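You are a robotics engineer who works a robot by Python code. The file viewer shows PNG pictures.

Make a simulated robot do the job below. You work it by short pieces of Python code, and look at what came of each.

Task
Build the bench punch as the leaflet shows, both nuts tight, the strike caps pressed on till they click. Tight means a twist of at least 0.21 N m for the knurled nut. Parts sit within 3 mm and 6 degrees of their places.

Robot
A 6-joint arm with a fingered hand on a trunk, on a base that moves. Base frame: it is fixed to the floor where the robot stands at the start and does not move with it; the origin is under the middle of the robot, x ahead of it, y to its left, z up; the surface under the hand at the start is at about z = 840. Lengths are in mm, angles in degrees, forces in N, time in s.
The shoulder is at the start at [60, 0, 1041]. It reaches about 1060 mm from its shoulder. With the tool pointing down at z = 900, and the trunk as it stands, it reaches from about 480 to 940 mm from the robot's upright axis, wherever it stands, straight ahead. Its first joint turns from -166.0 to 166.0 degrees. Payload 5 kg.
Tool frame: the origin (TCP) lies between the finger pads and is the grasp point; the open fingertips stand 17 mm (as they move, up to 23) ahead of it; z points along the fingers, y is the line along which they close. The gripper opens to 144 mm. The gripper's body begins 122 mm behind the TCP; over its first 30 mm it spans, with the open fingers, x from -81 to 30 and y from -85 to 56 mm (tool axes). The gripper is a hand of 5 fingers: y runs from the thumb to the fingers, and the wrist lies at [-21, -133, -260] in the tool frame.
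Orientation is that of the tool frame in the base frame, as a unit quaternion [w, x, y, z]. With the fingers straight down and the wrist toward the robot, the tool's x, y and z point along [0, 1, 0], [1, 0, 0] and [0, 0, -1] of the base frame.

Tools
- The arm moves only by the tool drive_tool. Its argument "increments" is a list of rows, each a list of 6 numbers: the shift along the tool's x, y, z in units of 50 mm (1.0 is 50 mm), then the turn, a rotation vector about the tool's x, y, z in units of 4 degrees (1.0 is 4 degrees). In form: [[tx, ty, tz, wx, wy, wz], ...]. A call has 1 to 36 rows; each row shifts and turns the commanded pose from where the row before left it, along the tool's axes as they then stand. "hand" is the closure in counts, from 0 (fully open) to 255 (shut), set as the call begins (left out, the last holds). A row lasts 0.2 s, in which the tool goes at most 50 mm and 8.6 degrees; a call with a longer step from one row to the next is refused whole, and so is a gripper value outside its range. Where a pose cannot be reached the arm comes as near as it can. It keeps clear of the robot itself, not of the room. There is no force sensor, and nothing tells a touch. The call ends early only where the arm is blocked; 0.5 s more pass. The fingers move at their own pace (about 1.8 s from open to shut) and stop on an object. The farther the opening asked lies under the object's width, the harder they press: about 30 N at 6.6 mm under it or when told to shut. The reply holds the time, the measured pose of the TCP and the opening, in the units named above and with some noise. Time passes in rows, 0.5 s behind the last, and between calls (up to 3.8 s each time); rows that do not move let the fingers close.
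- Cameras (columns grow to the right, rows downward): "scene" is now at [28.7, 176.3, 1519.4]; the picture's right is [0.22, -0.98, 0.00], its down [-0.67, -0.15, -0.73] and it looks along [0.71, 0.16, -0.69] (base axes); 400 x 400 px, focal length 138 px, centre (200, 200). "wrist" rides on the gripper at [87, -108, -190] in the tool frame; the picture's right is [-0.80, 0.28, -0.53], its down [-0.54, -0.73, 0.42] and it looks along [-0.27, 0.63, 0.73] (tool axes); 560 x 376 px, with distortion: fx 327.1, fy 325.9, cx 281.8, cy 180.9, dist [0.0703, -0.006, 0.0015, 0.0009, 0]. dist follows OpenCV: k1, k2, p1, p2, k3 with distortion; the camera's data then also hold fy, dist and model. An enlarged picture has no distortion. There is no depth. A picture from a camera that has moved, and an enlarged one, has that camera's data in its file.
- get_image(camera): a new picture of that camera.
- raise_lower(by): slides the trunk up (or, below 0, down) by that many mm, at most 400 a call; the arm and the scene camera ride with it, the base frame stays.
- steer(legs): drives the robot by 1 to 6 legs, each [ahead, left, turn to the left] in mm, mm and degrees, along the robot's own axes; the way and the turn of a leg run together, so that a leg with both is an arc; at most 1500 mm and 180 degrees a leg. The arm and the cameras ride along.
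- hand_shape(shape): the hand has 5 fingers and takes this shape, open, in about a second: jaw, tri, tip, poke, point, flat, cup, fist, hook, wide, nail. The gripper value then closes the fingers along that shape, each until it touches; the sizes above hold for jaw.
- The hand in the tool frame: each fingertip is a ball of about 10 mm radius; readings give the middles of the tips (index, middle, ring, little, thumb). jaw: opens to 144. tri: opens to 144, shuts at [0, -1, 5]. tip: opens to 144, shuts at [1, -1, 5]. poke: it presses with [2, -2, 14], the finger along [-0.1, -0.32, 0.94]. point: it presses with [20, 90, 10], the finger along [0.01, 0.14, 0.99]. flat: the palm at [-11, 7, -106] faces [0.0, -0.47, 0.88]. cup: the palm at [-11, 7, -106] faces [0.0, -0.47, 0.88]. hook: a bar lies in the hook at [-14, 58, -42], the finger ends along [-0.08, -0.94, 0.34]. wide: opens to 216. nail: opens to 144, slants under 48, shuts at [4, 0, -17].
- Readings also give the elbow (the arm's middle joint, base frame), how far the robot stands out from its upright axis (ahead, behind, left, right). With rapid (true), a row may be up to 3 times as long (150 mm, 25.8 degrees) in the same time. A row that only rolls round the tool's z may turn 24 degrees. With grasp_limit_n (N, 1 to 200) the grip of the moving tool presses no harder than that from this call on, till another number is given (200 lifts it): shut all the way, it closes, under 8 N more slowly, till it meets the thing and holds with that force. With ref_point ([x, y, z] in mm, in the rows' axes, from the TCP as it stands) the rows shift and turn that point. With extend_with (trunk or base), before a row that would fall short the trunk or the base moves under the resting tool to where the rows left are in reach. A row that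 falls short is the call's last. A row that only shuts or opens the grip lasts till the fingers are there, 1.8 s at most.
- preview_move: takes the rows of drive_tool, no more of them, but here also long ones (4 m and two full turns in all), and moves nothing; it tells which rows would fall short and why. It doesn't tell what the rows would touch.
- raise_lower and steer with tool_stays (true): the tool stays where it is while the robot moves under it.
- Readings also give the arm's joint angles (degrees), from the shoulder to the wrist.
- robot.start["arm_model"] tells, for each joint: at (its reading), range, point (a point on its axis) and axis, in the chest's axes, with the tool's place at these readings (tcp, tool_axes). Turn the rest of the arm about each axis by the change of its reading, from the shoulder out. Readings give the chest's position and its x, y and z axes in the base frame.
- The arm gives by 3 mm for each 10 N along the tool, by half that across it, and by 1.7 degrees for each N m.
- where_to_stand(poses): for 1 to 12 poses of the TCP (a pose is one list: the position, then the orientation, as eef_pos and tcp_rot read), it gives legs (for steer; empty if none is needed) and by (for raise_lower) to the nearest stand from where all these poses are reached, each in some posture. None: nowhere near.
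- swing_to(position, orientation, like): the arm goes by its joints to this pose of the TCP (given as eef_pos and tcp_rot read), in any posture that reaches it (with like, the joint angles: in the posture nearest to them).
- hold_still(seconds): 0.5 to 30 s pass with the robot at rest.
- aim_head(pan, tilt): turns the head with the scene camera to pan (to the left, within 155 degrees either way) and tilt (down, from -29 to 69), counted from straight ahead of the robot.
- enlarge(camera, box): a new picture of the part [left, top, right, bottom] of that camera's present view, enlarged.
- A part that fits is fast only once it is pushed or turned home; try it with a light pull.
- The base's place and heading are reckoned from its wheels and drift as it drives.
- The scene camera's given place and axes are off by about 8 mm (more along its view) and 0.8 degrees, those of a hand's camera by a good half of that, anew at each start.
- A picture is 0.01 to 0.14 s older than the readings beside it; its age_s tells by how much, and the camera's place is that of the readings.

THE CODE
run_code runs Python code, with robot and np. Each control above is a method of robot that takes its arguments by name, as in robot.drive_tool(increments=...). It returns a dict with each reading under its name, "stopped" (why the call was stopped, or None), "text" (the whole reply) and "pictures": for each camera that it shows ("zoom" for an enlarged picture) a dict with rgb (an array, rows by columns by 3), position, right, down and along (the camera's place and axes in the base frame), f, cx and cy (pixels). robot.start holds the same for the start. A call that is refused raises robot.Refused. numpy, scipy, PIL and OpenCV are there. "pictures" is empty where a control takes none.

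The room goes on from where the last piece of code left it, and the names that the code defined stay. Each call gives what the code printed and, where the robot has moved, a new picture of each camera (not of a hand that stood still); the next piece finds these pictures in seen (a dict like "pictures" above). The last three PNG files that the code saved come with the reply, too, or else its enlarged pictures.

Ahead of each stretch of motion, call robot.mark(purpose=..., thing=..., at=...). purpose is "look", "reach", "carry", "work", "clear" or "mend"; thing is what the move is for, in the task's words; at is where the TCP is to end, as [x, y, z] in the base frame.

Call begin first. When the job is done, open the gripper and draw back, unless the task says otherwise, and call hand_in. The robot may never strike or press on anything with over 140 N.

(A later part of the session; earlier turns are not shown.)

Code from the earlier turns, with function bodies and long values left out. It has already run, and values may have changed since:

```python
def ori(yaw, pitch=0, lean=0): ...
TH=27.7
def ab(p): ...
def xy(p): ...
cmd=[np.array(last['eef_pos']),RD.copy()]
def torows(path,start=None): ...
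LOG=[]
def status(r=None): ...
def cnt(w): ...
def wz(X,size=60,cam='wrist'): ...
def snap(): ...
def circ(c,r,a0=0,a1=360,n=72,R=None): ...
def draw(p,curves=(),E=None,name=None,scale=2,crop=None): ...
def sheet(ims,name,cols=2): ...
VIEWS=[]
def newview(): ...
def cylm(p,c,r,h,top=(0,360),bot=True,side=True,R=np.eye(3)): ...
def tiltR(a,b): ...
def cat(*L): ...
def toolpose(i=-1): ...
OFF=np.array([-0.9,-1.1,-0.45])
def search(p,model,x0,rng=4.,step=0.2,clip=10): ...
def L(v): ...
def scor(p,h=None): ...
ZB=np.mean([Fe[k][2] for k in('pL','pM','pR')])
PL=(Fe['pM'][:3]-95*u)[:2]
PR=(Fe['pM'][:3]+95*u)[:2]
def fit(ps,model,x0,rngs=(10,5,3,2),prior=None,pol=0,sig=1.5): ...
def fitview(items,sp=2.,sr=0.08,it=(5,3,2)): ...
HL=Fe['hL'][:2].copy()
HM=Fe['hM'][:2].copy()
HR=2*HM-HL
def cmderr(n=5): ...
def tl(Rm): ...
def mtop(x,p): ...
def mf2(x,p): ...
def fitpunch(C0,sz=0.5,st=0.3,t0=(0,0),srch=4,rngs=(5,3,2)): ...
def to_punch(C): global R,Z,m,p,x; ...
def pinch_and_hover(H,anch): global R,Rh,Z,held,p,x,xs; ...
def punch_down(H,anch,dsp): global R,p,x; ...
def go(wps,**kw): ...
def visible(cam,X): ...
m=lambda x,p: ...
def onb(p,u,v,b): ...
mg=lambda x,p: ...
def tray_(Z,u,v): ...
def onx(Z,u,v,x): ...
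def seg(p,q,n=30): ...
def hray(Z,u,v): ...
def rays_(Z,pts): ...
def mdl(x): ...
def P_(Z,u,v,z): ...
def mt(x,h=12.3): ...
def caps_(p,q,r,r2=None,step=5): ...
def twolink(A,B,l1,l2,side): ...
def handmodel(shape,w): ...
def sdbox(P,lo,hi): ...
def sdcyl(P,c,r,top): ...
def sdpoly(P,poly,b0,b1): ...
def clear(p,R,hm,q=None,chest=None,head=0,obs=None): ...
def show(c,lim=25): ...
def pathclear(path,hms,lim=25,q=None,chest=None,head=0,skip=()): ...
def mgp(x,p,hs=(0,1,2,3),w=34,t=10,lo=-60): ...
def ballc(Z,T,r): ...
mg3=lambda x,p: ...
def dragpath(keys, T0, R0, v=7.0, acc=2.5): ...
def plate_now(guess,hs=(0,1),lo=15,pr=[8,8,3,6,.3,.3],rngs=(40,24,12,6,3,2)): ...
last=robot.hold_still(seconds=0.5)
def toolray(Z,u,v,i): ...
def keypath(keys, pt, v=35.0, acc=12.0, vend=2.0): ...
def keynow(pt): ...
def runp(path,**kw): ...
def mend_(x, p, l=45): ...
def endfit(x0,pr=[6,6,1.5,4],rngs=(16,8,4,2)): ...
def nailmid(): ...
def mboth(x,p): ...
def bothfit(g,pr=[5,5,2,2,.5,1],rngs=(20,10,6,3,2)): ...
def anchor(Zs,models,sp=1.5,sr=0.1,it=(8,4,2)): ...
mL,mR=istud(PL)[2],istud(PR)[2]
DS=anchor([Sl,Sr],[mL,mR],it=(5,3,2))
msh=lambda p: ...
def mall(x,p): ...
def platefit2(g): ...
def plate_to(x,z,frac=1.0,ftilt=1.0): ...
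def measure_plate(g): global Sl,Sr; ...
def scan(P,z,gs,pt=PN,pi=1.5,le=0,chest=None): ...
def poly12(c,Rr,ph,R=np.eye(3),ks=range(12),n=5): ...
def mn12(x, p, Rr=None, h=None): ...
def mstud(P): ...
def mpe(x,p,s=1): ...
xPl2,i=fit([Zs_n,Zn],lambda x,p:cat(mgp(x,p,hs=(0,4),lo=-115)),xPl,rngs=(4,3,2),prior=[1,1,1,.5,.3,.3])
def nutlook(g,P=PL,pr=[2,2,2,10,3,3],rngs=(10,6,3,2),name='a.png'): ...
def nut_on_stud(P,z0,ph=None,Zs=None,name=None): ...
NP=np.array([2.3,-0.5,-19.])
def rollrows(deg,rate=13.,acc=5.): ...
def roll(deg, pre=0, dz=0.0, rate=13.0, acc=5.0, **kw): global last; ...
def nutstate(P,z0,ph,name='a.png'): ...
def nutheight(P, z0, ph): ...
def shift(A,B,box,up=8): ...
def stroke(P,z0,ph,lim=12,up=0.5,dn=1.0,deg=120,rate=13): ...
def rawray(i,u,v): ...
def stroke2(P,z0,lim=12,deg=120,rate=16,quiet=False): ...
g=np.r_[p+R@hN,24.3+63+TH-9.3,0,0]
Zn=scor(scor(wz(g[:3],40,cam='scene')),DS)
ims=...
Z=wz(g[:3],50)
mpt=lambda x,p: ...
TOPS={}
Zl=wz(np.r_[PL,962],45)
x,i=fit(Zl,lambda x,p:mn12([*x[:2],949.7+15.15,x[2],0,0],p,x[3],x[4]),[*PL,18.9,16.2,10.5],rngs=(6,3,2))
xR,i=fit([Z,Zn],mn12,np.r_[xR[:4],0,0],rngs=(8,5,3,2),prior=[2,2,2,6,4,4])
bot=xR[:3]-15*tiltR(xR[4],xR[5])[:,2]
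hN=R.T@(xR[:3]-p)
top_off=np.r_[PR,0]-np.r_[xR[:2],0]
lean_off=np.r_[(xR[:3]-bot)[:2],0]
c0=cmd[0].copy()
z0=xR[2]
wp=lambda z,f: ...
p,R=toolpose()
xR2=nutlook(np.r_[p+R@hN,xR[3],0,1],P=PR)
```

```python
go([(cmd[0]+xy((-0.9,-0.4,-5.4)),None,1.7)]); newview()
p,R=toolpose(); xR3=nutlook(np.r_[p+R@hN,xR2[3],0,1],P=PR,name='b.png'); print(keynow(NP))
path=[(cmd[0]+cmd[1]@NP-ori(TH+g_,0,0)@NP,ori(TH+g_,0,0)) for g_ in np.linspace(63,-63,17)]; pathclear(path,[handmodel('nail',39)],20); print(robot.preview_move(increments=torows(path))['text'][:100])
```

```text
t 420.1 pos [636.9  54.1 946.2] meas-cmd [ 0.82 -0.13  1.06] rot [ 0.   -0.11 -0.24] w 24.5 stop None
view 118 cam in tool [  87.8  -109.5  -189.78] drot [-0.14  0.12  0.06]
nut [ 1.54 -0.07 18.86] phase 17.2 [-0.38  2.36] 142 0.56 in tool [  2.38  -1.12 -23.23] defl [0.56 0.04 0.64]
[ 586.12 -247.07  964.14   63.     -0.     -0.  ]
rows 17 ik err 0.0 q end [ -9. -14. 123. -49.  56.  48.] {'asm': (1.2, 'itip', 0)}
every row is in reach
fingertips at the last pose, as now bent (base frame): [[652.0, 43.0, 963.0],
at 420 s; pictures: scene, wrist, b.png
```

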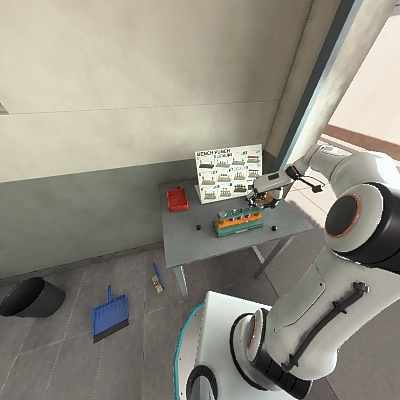

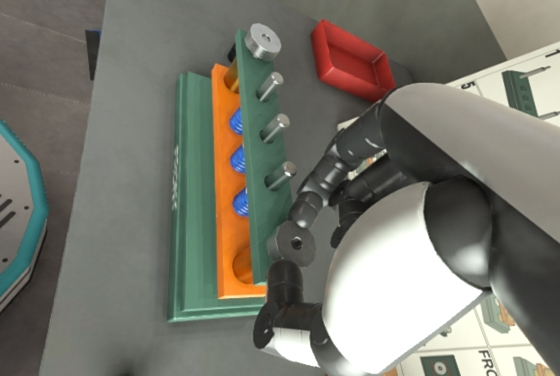

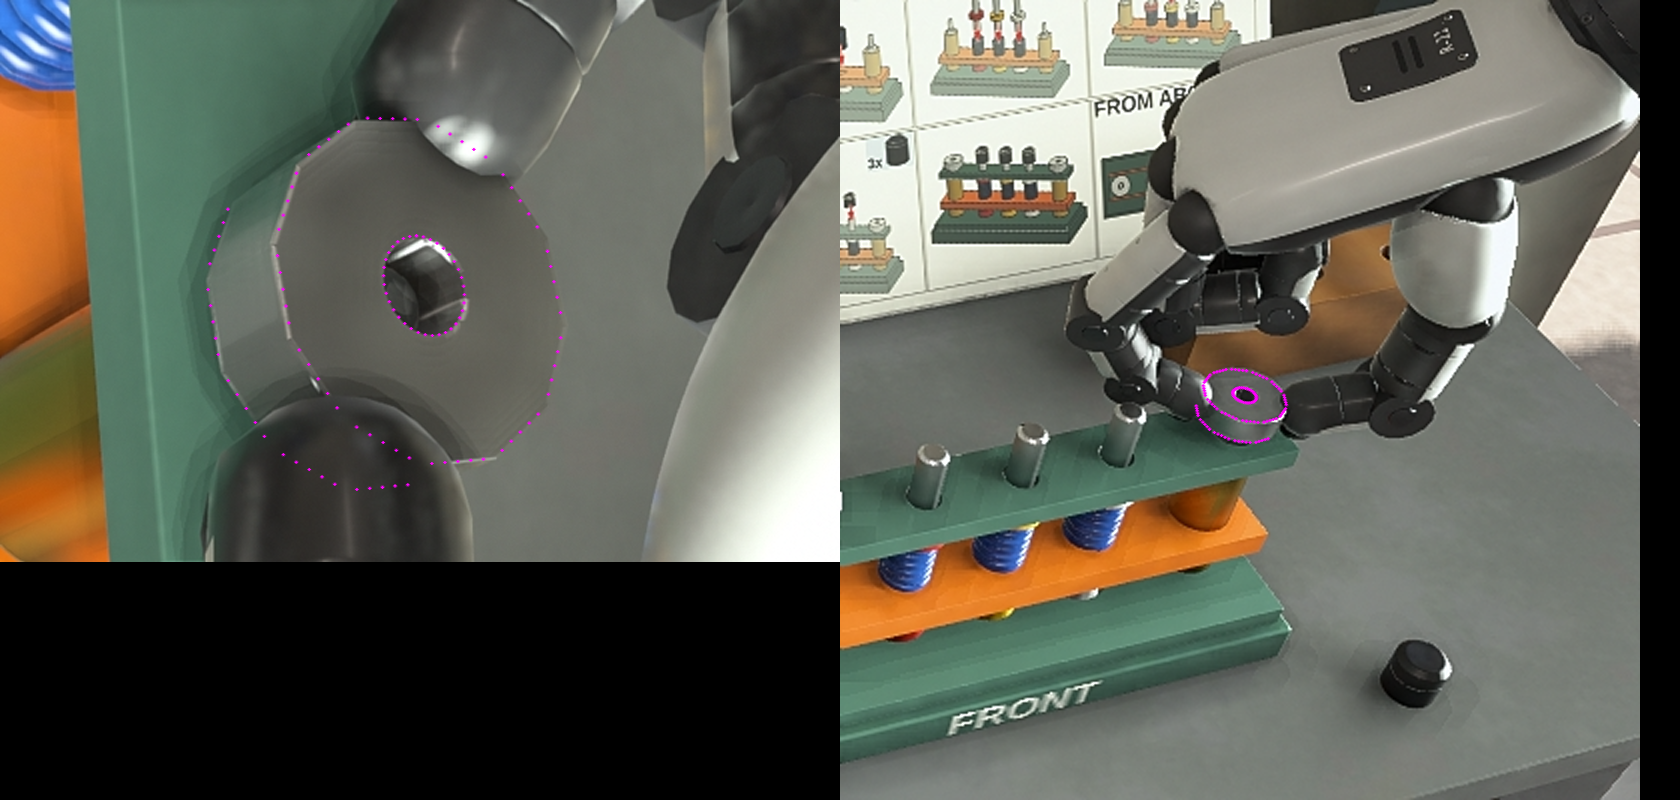

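```python
NP=np.array([2.4,-0.9,-19.])
robot.mark(purpose='work',thing='knurled nut (right): screw on',at=L(cmd[0]))
roll(126,dz=0.8,rate=14,acc=6,grasp_limit_n=12); xx=nutstate(PR,19.0,10)
```

```text
t 423.0 pos [633.1  50.1 946.8] meas-cmd [ 0.06 -0.72  2.46] rot [ 0.27 -0.77 -0.03] w 24.4 stop None
[4.1, 20.8, -15.4] [2.7, -25.2, -18.0]
view 119 cam in tool [  85.84 -107.29 -188.41] drot [ 0.04  0.05 -0.05]
scene: nut top over plate 19.92 44
phase 15.8 rel hand 21.2 62 yaw-cmd -0.09 in tool [  2.85  -1.63 -24.68]
at 423 s; pictures: scene, wrist, a.png
```

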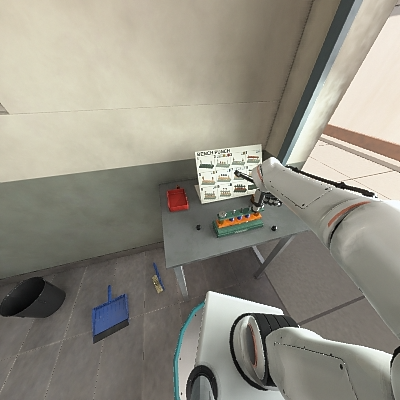

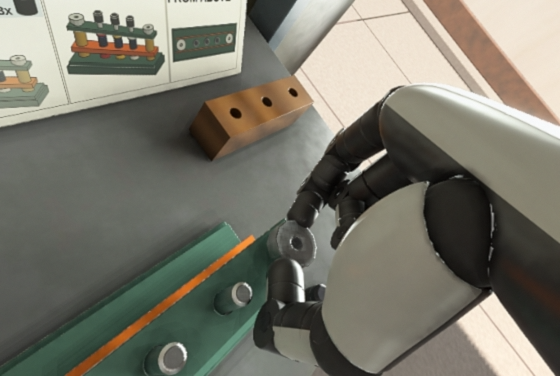

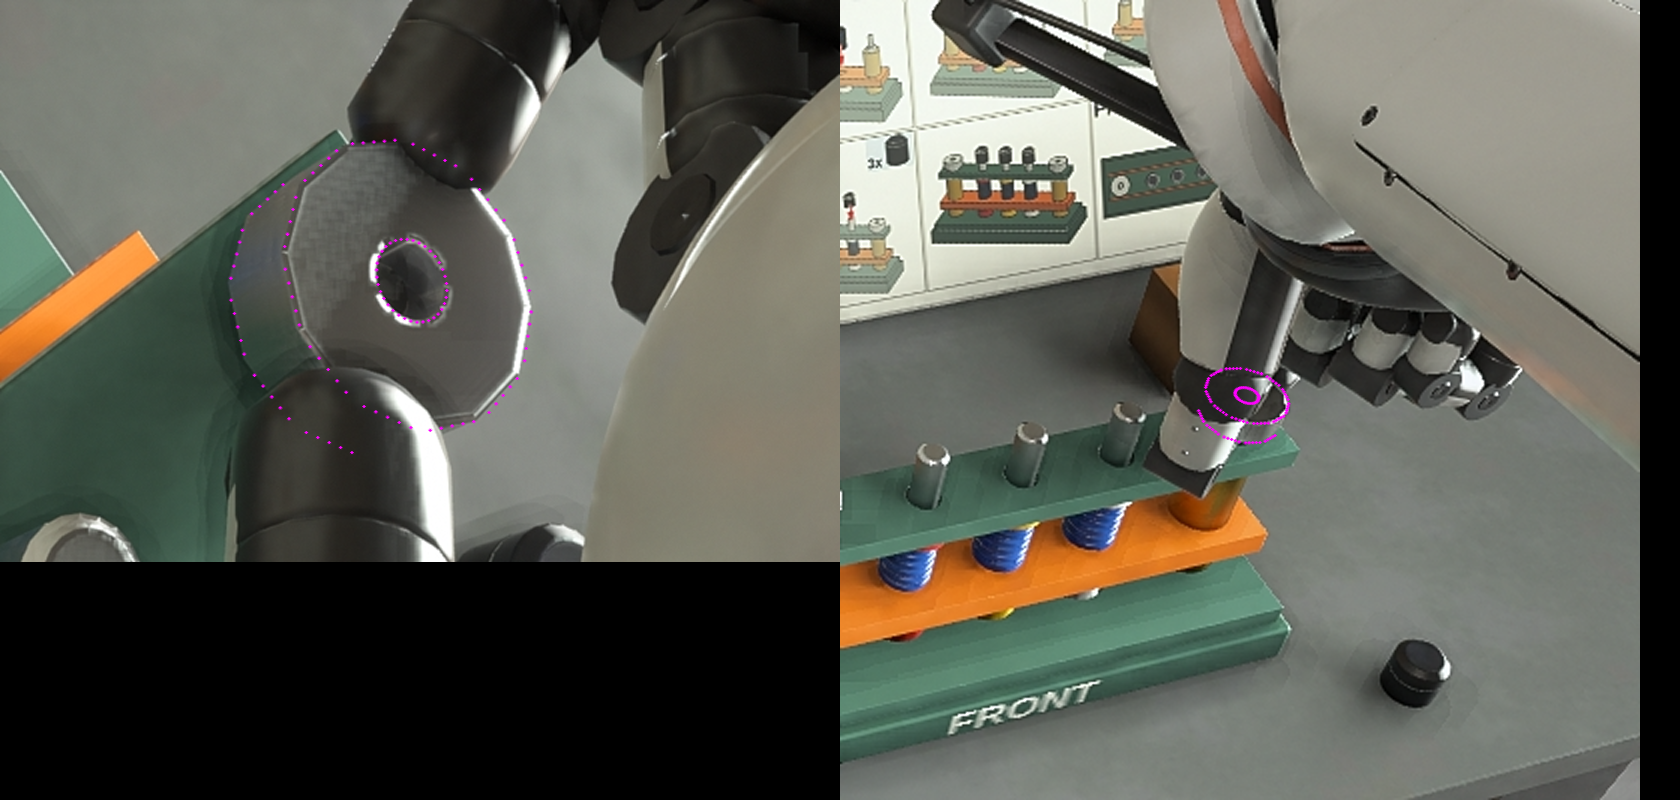

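```python
def yawerr():
    R=toolpose()[1]; return np.degrees(np.arctan2(R[1,1],R[0,1])-np.arctan2(cmd[1][1,1],cmd[1][0,1]))
def strokeR(z0,lim=12,deg=126):
    roll(-deg,pre=1,rate=20,acc=9,hand=cnt(39)); snap(); x,Zn=nut_on_stud(PR,949.7+z0,10)
    roll(deg,pre=1,rate=16,acc=7,hand=255,grasp_limit_n=lim); newview(); f=last['fingertips']; dy=yawerr()
    print('>>> top before',round(x[0]-949.7,2),'twist',round(f[0][0]-f[4][0],1),'dyaw',round(dy,2)); return x[0]-949.7,f[0][0]-f[4][0],dy
z0=19.0; dy0=-0.09
for k in range(4):
    z0,tw,dy=strokeR(z0); z0-=0.43
    if tw>3 or dy-dy0>0.33: break
    dy0=dy
Z=wz(np.r_[PR,949.7+z0],60); draw(Z,[mn12([*PR,949.7+z0,0,0,0],Z)],scale=1.5,name='a.png'); p,R=toolpose(); print(R.T@(np.r_[PR,949.7+z0]-p))
```

```text
t 426.7 pos [637.   54.7 945.4] meas-cmd [0.92 0.47 1.06] rot [ 0.12 -0.69 -0.01] w 39.4 stop None
[2.3, 30.2, -16.0] [3.0, -31.8, -18.7]
scene: nut top over plate 20.14 90
t 430.7 pos [632.9  49.2 945.4] meas-cmd [-0.14 -1.62  1.06] rot [ 0.11 -0.72  0.07] w 22.4 stop None
[3.6, 19.9, -15.9] [3.8, -24.6, -18.9]
view 120 cam in tool [  87.09 -108.06 -190.13] drot [ 0.25  0.07 -0.17]
>>> top before 20.14 twist -0.2 dyaw -0.1
t 434.4 pos [636.6  51.8 945.1] meas-cmd [ 0.52 -2.43  0.76] rot [ 0.   -0.57 -0.13] w 39.7 stop None
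[1.1, 29.8, -15.6] [2.7, -32.6, -17.7]
scene: nut top over plate 19.73 89
t 437.8 pos [632.   48.7 944.7] meas-cmd [-1.04 -2.12  0.36] rot [ 0.47 -0.4  -0.29] w 23.5 stop None
[3.0, 20.5, -14.7] [1.7, -25.0, -18.2]
view 121 cam in tool [  88.5  -109.76 -189.37] drot [-0.2  -0.04  0.06]
>>> top before 19.73 twist 1.3 dyaw -0.23
t 441.6 pos [635.3  52.8 946.3] meas-cmd [-0.78 -1.43  1.96] rot [ 0.23 -0.34 -0.13] w 39.6 stop None
[2.2, 29.8, -16.5] [2.0, -31.5, -17.9]
scene: nut top over plate 19.18 89
t 445.4 pos [633.   50.  945.1] meas-cmd [-0.04 -0.82  0.76] rot [ 0.31 -0.35  0.07] w 24.6 stop None
[4.3, 22.2, -16.6] [2.0, -24.8, -18.1]
view 122 cam in tool [  87.42 -108.04 -190.11] drot [-0.03 -0.01 -0.07]
>>> top before 19.18 twist 2.3 dyaw -0.0
t 449.2 pos [636.3  53.8 945.3] meas-cmd [ 0.22 -0.43  0.96] rot [-0.11 -0.46 -0.01] w 38.9 stop None
[3.3, 29.6, -15.7] [1.9, -31.1, -17.4]
scene: nut top over plate 18.82 89
t 453.2 pos [632.8  49.5 944. ] meas-cmd [-0.24 -1.32 -0.34] rot [-0.09 -0.57 -0.19] w 22.9 stop None
[3.6, 20.6, -16.0] [3.1, -25.2, -18.4]
view 123 cam in tool [  86.22 -108.65 -191.11] drot [0.16 0.   0.03]
>>> top before 18.82 twist 0.5 dyaw -0.16
[  1.53  -1.12 -23.84]
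at 453 s; pictures: scene, wrist, a.png
```

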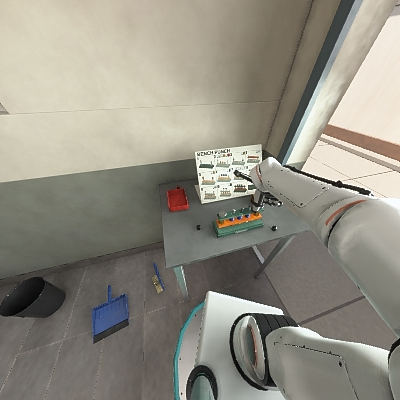

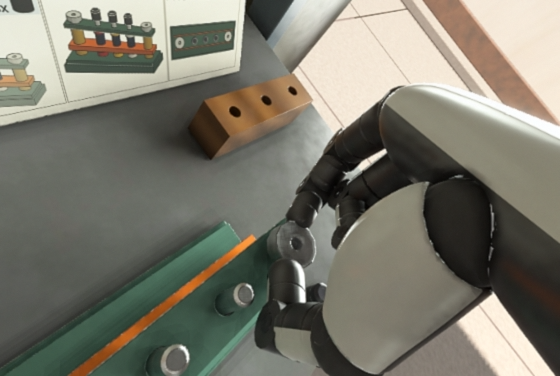

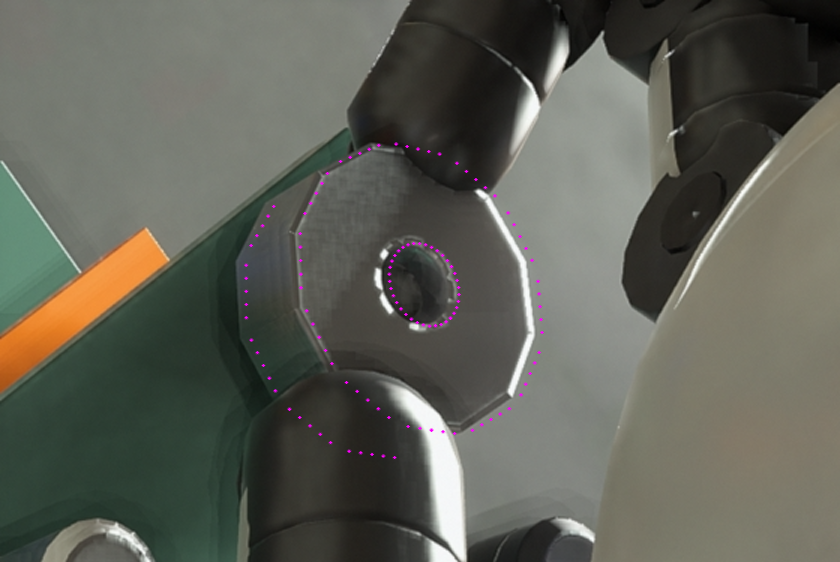

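```python
import io,contextlib
dy0=-0.12
for k in range(9):
    buf=io.StringIO()
    with contextlib.redirect_stdout(buf): z0,tw,dy=strokeR(z0)
    print(buf.getvalue().splitlines()[-1]); z0-=0.44
    if tw>3.2 or dy-dy0>0.3 or z0<15.0: break
    dy0=0.5*(dy+dy0)
status(); Z=wz(np.r_[PR,949.7+z0],60); draw(Z,[mn12([*PR,949.7+z0,0,0,0],Z)],scale=1.5,name='a.png'); p,R=toolpose(); print(R.T@(np.r_[PR,949.7+z0]-p),last['fingertips'])
```

```text
>>> top before 18.48 twist 0.3 dyaw -0.03
>>> top before 17.75 twist 1.7 dyaw 0.08
>>> top before 17.52 twist -1.1 dyaw -0.0
>>> top before 17.08 twist 2.3 dyaw -0.26
>>> top before 16.25 twist 0.8 dyaw 0.29
t 491.1 pos [633.3  53.4 944.6] meas-cmd [0.26 2.58 0.26] rot [ 0.31 -0.1   0.33] w 24.9 stop None
[ -0.46  -1.07 -20.85] [[4.0, 21.1, -15.6], [-11.3, -4.1, -84.3], [-34.5, -5.3, -92.7], [-52.0, -8.3, -99.8], [3.2, -24.9, -19.0]]
at 491 s; pictures: scene, wrist, a.png
```

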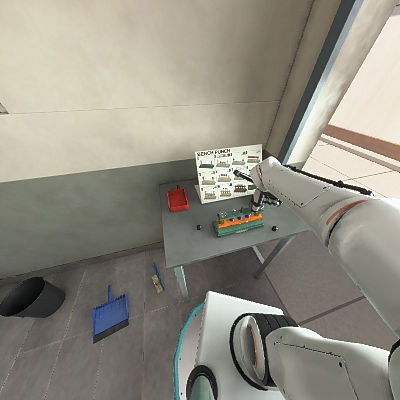

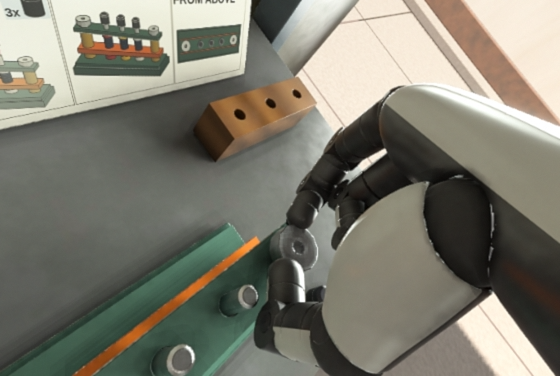

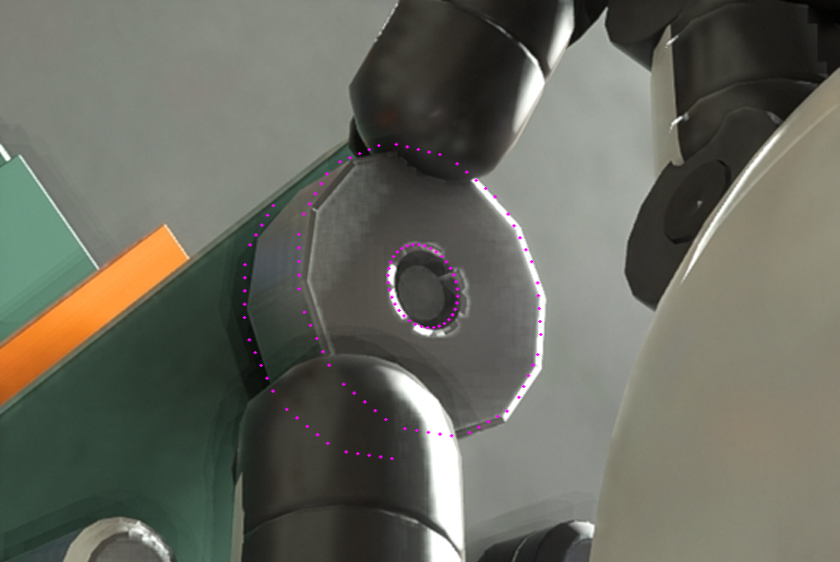

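```python
cmderr(10); print(buf.getvalue()); print(last['text'])
ims=fitview([(np.r_[HR,968],45,lambda p:mpt(TOPS['R'],p)),(np.r_[HM,968],45,lambda p:mpt(TOPS['M'],p))],it=(14,8,4,2),sp=1.5)
p,R=toolpose(); print(p-cmd[0]-OFF,R.T@(np.r_[PR,949.7+15.8]-p)); Z=wz(np.r_[PR,949.7+z0],60); Zn=scor(scor(wz(np.r_[HM,950],40,cam='scene')),DS)
sheet(ims+[draw(Z,[mn12([*PR,949.7+15.8,0,0,0],Z)],scale=1),draw(Zn,[mgp(xPl2,Zn,hs=(0,4),lo=-115),mn12([*PL,949.7+15.15,19,0,0],Zn)],scale=1.4)],'a.png')
```

```text
[[ 0.85 -0.58  2.13]
 [ 0.5  -0.34  1.4 ]
 [-0.22 -0.38  0.9 ]
 [ 0.98  0.13  1.48]
 [ 0.22 -0.32  0.67]
 [ 0.3  -0.31  0.86]
 [ 0.61 -0.12  0.34]
 [ 0.43  0.74  1.11]
 [ 0.22 -0.03  1.98]
 [ 1.99  3.19  1.48]]
t 487.1 pos [636.   52.7 945.4] meas-cmd [-0.08 -1.53  1.06] rot [ 0.12 -0.34 -0.13] w 39.6 stop None
[2.2, 29.2, -16.7] [3.9, -30.2, -18.2]
scene: nut top over plate 16.25 101
t 491.1 pos [633.3  53.4 944.6] meas-cmd [0.26 2.58 0.26] rot [ 0.31 -0.1   0.33] w 24.9 stop None
[4.0, 21.1, -15.6] [3.2, -24.9, -19.0]
view 128 cam in tool [  87.42 -106.77 -191.05] drot [-0.   -0.06 -0.04]
>>> top before 16.25 twist 0.8 dyaw 0.29

time_s: 491.1
eef_pos: [633.3, 53.4, 944.6]
tcp_rot: [-0.002, 0.887, 0.462, 0.002]
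width: 24.9
shape: nail
fingertips: [[4.0, 21.1, -15.6], [-11.3, -4.1, -84.3], [-34.5, -5.3, -92.7], [-52.0, -8.3, -99.8], [3.2, -24.9, -19.0]]
joint angles: [-9.0, -13.7, 0.0, 122.8, -48.8, 55.5, 47.5]
elbow: [115.3, 46.0, 1302.3]
joints allow a turn about the tool's z of: [190.0, -30.0]
trunk travel left (down, up): [-360.0, 230.0]
robot x, y, heading: [100.9, 53.5, -0.2]
stands out: [608.0, 319.0, 319.0, 319.0]
chest position: [101.9, 55.2, 950.6]
chest axes: [[1.0, -0.0001, -0.0012], [0.0001, 1.0, -0.0009], [0.0012, 0.0009, 1.0]]
head pan, tilt: [12.5, 43.2]
view fit [-0.   -0.    0.08 -0.3   0.54 -0.12] inl 161 243
[0.91 2.17 0.66] [ -0.87  -0.63 -20.96]
at 491 s; pictures: a.png
```

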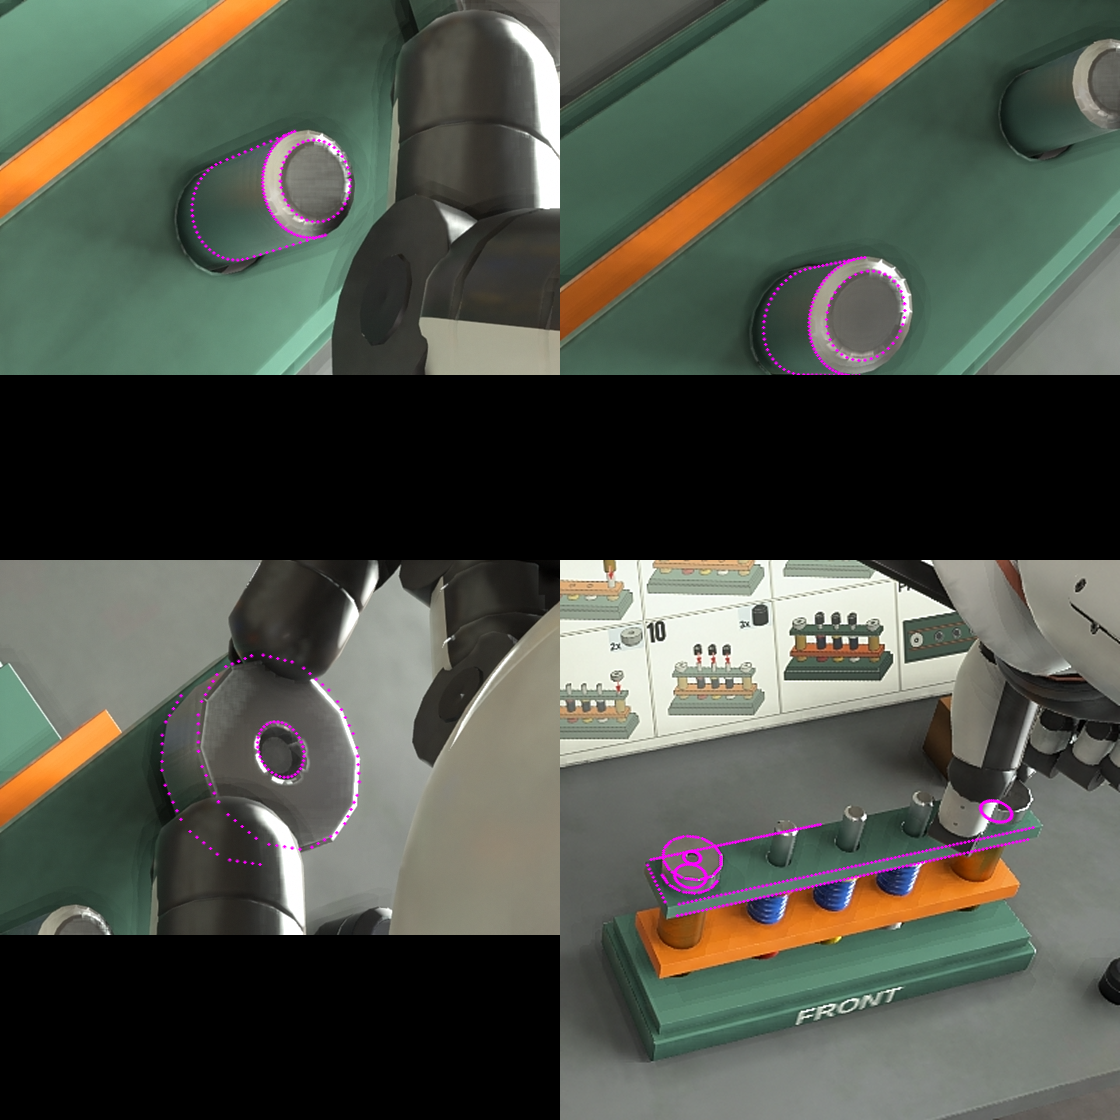

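```python
for v in VIEWS[-10:]: print(v['q'],v['t'])
for l in LOG[-1:]: print(l[0])
```

```text
[ -8.9 -14.2   0.  123.4 -49.3  55.2  48.4] 423.0
[ -8.9 -14.1   0.  123.4 -49.3  55.1  48.4] 430.7
[ -8.9 -14.    0.  123.3 -49.2  55.4  48.3] 437.8
[ -8.8 -13.9   0.  123.1 -49.   55.4  47.9] 445.4
[ -9.  -14.    0.  123.4 -49.7  55.4  48.7] 453.2
[ -8.8 -13.9   0.  123.1 -49.2  55.6  47.9] 460.8
[ -8.9 -14.    0.  123.3 -49.3  55.4  48.1] 468.4
[ -8.9 -14.    0.  123.2 -49.   55.3  48.1] 475.9
[ -9.  -14.1   0.  123.4 -49.5  55.3  48.7] 483.4
[ -9.  -13.7   0.  122.8 -48.8  55.5  47.5] 491.1
420.1
at 491 s; pictures: none, as the robot has not moved
```

```python
roll(-126,pre=1,rate=20,acc=9,hand=cnt(39)); xa=nutstate(PR,15.7,10); print(cmderr(1))
Z=wz(np.r_[PR,965],30); Zl=wz(np.r_[PL,965],30); sheet([draw(Z,[],scale=1.5),draw(Zl,[],scale=1.5)],'b.png')
```

```text
t 494.8 pos [636.6  52.7 946.2] meas-cmd [ 0.52 -1.53  1.86] rot [ 0.12 -0.57 -0.01] w 39.5 stop None
[2.0, 29.6, -15.8] [1.9, -30.5, -17.9]
view 129 cam in tool [  88.32 -107.56 -188.4 ] drot [-0.08  0.16 -0.09]
scene: nut top over plate 16.5 105
phase 25.3 rel hand 24.7 66 yaw-cmd -0.1 in tool [  2.97  -1.53 -21.69]
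[[ 0.66 -0.19  1.37]]
[ 0.66 -0.19  1.37]
at 495 s; pictures: scene, wrist, a.png, b.png
```

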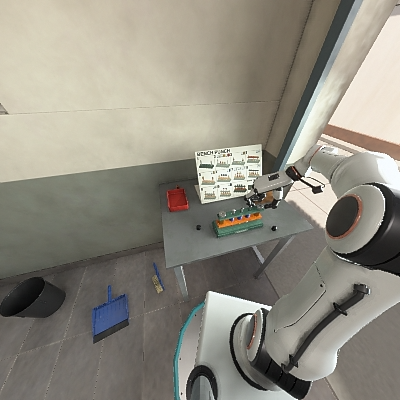

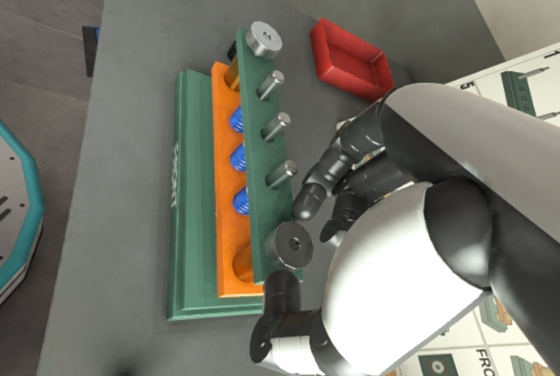

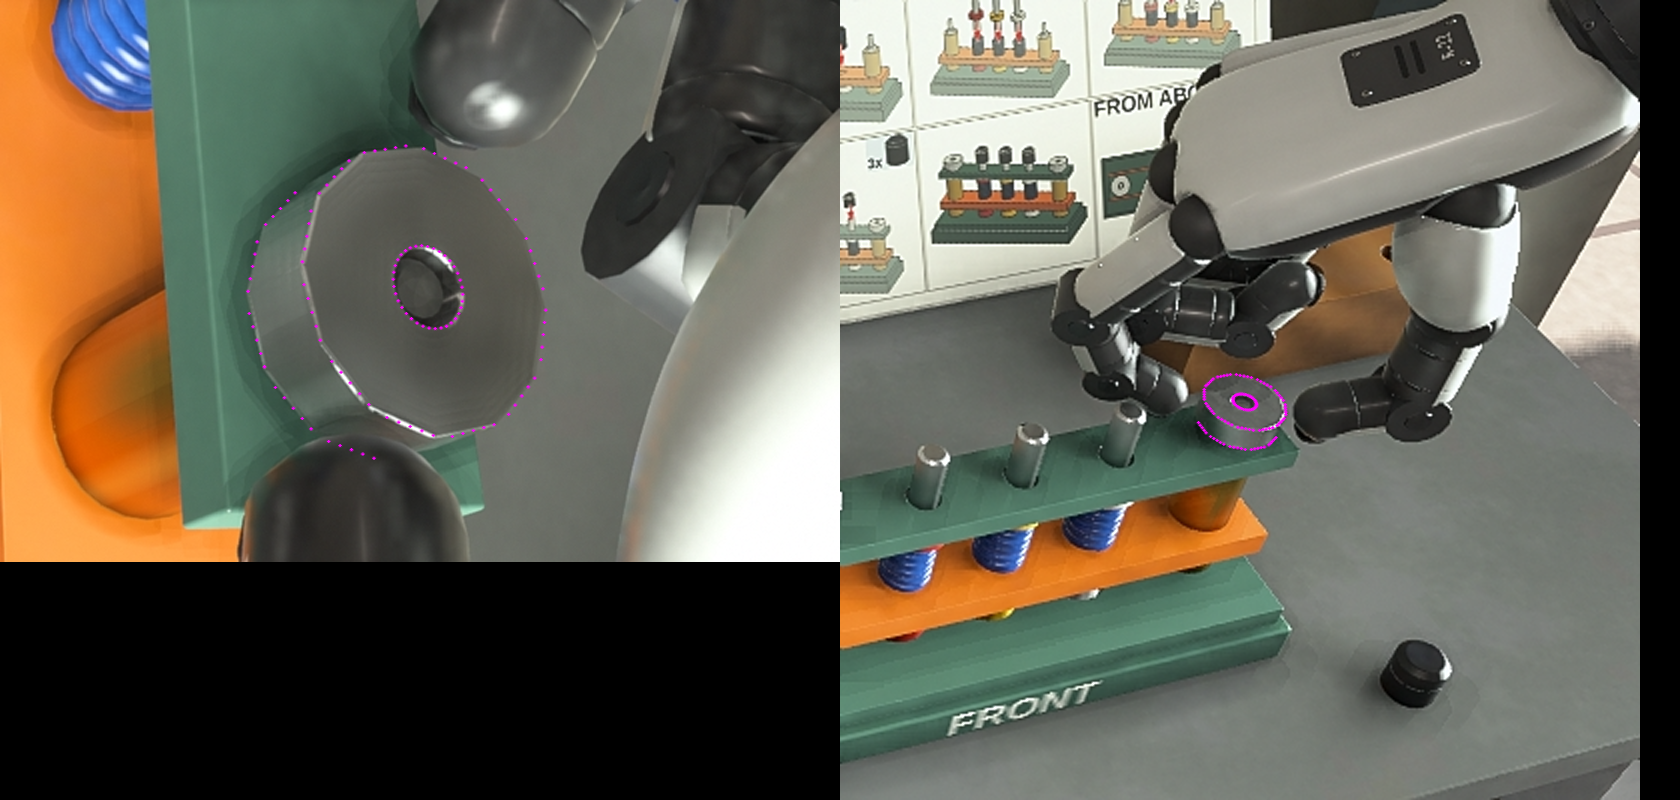

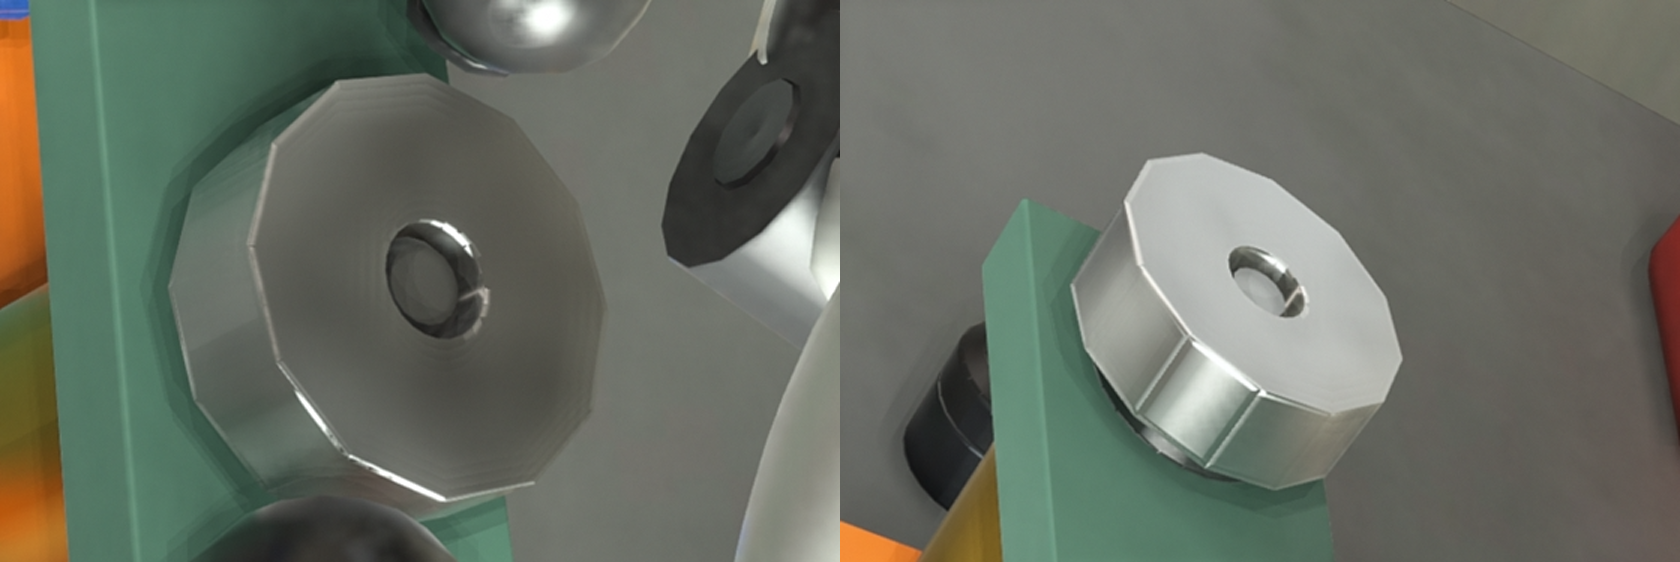

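```python
roll(126,pre=1,dz=-0.7,rate=14,acc=6,hand=255,grasp_limit_n=12); newview(); f=last['fingertips']; print('twist',f[0][0]-f[4][0],'dyaw',yawerr(),cmderr(1))
Z=wz(np.r_[PR,965],45); draw(Z,[],scale=1.5,name='a.png');None
```

```text
t 498.9 pos [633.7  51.5 949.4] meas-cmd [0.66 0.68 4.36] rot [ 0.16 -0.56  0.33] w 23.7 stop None
[3.9, 21.0, -16.3] [1.3, -24.6, -18.2]
view 130 cam in tool [  86.69 -106.95 -189.7 ] drot [ 0.2   0.11 -0.06]
[[1.75 1.39 4.52]]
twist 2.5999999999999996 dyaw 0.2657015898937119 [1.75 1.39 4.52]
at 499 s; pictures: scene, wrist, a.png
```

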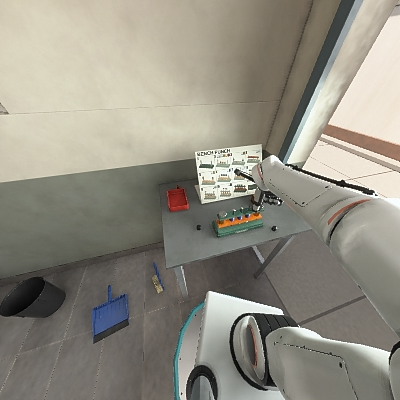

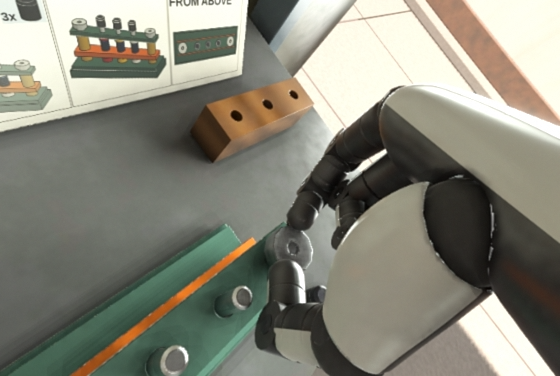

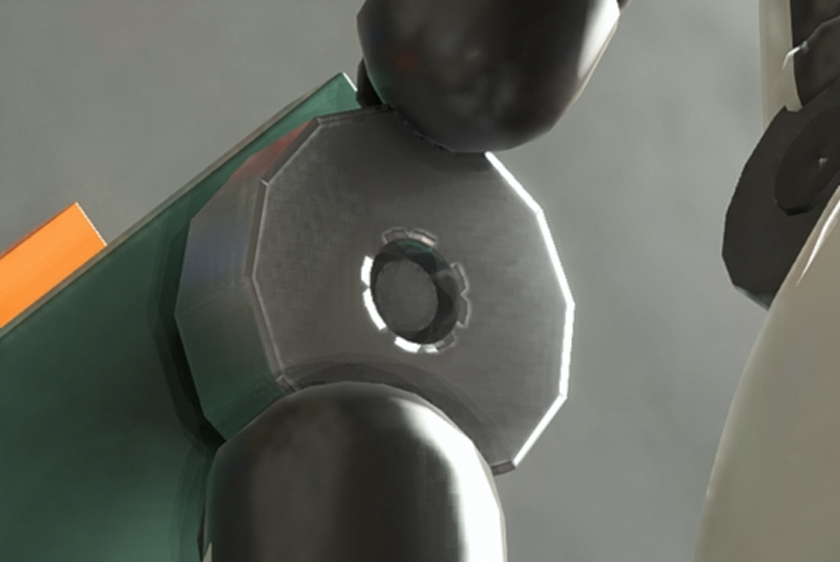

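```python
robot.mark(purpose='work',thing='knurled nut (right): tighten',at=L(cmd[0]))
def phase_now(P,z):
    Z=wz(np.r_[P,949.7+z],50); best=None
    for ph_ in (0,7.5,15,22.5):
        g=search(Z,mn12,[*P,949.7+z,ph_,0,0],3); y,i=fit(Z,lambda y,p:mn12([*y[:2],949.7+z,y[2],0,0],p),[*g[:2],ph_],rngs=(8,5,3,2),prior=[2,2,20])
        if best is None or i['inl']>best[1]['inl']: best=(y,i)
    y=best[0]; print('phase',round(y[2]%30,1),best[1]['inl'],'dyaw',round(yawerr(),2),'twist',round(last['fingertips'][0][0]-last['fingertips'][4][0],1)); return draw(Z,[mn12([*y[:2],949.7+z,y[2],0,0],Z)],scale=1)
a0=phase_now(PR,15.3)
roll(-40,pre=1,dz=0.7,rate=17,acc=8,hand=cnt(39)); newview(); a1=phase_now(PR,15.3)
roll(40,pre=1,rate=6,acc=3,hand=255,grasp_limit_n=20); newview(); a2=phase_now(PR,15.3); cmderr(2)
sheet([a0,a1,a2],'a.png')
```

```text
phase 20.2 60 dyaw 0.27 twist 2.6
t 501.7 pos [633.8  50.6 946.2] meas-cmd [-0.99 -0.38  1.86] rot [ 0.1  -0.4  -0.24] w 40.0 stop None
[2.9, 29.4, -16.2] [2.1, -31.1, -17.8]
view 131 cam in tool [  87.37 -109.11 -189.98] drot [ 0.07 -0.02  0.1 ]
phase 20.1 79 dyaw -0.14 twist 0.8
t 504.8 pos [631.6  47.5 947.8] meas-cmd [-1.44 -3.32  3.46] rot [-0.09 -0.57  0.33] w 23.7 stop None
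[4.1, 21.5, -16.5] [-1.5, -23.8, -17.9]
view 132 cam in tool [  87.39 -107.79 -190.  ] drot [ 0.14  0.11 -0.  ]
phase 16.1 63 dyaw 0.32 twist 5.6
[[-0.37  0.96  2.43]
 [-0.43 -2.11  3.85]]
at 505 s; pictures: scene, wrist, a.png
```

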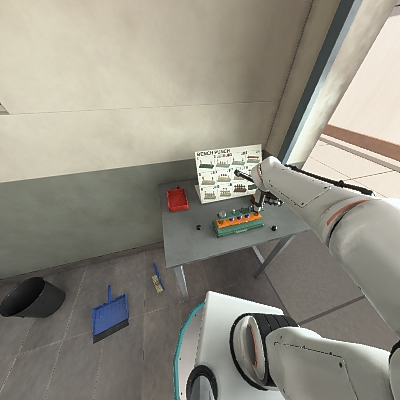

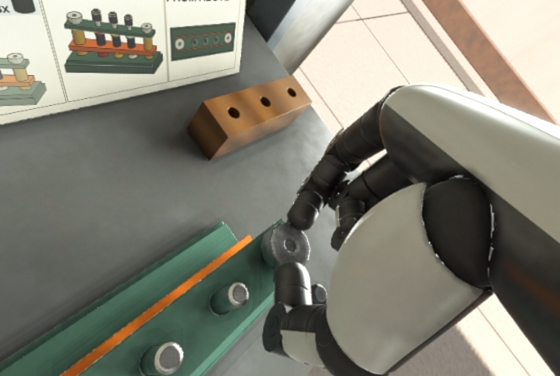

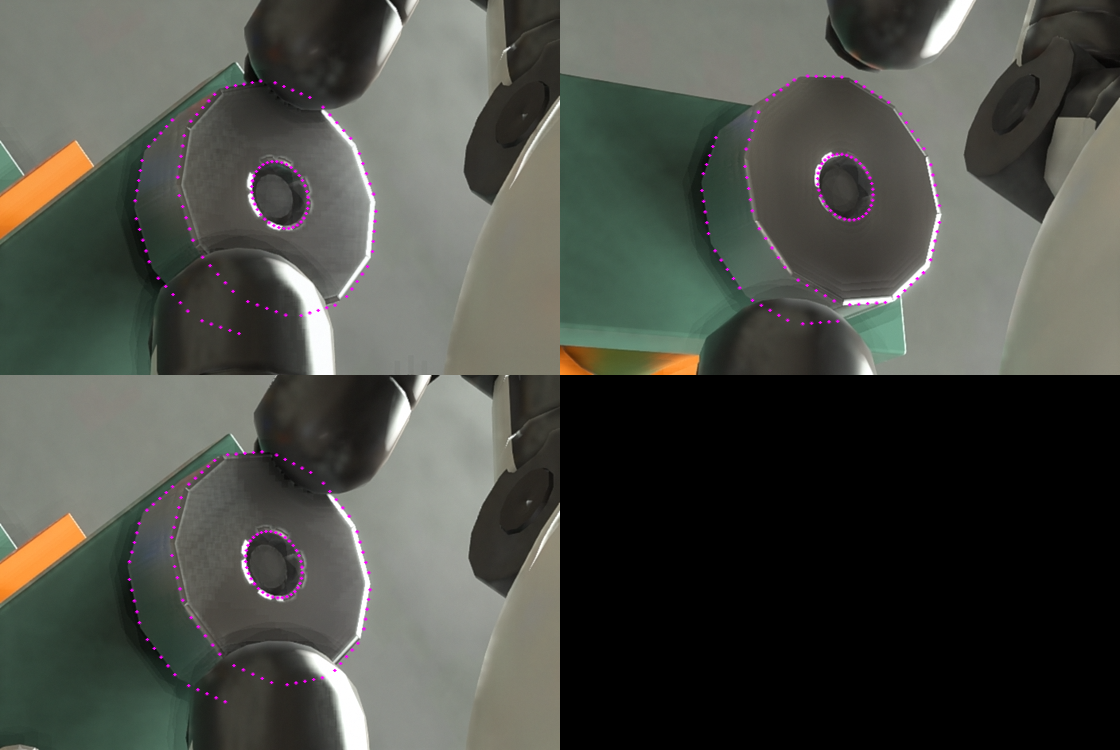

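```python
roll(-50,pre=1,rate=17,acc=8,hand=cnt(39)); newview(); a1=phase_now(PR,15.3)
roll(50,pre=1,rate=6,acc=3,hand=255,grasp_limit_n=28); newview(); a2=phase_now(PR,15.3); cmderr(2)
Zn=scor(scor(wz(np.r_[HM,950],40,cam='scene')),DS)
sheet([a1,a2,draw(Zn,[mgp(xPl2,Zn,hs=(0,4),lo=-115),mn12([*PL,949.7+15.15,19,0,0],Zn)],scale=1.4)],'a.png')
```

```text
t 508.3 pos [635.2  50.7 944.8] meas-cmd [ 0.02 -0.51  0.46] rot [ 0.22 -0.46  0.  ] w 40.7 stop None
[2.7, 30.2, -16.4] [2.5, -30.3, -18.1]
view 133 cam in tool [  86.36 -109.13 -190.12] drot [-0.01  0.07 -0.12]
phase 15.2 81 dyaw -0.12 twist 0.2
t 511.8 pos [633.4  50.5 944.3] meas-cmd [ 0.36 -0.32 -0.04] rot [-0.09 -0.82  1.09] w 23.5 stop None
[5.5, 20.7, -15.5] [-3.6, -23.9, -18.6]
view 134 cam in tool [  87.49 -108.27 -191.19] drot [ 0.18  0.08 -0.03]
phase 3.6 68 dyaw 1.06 twist 9.1
[[ 0.48 -0.17  1.05]
 [ 1.18  1.15  0.96]]
at 512 s; pictures: scene, wrist, a.png
```

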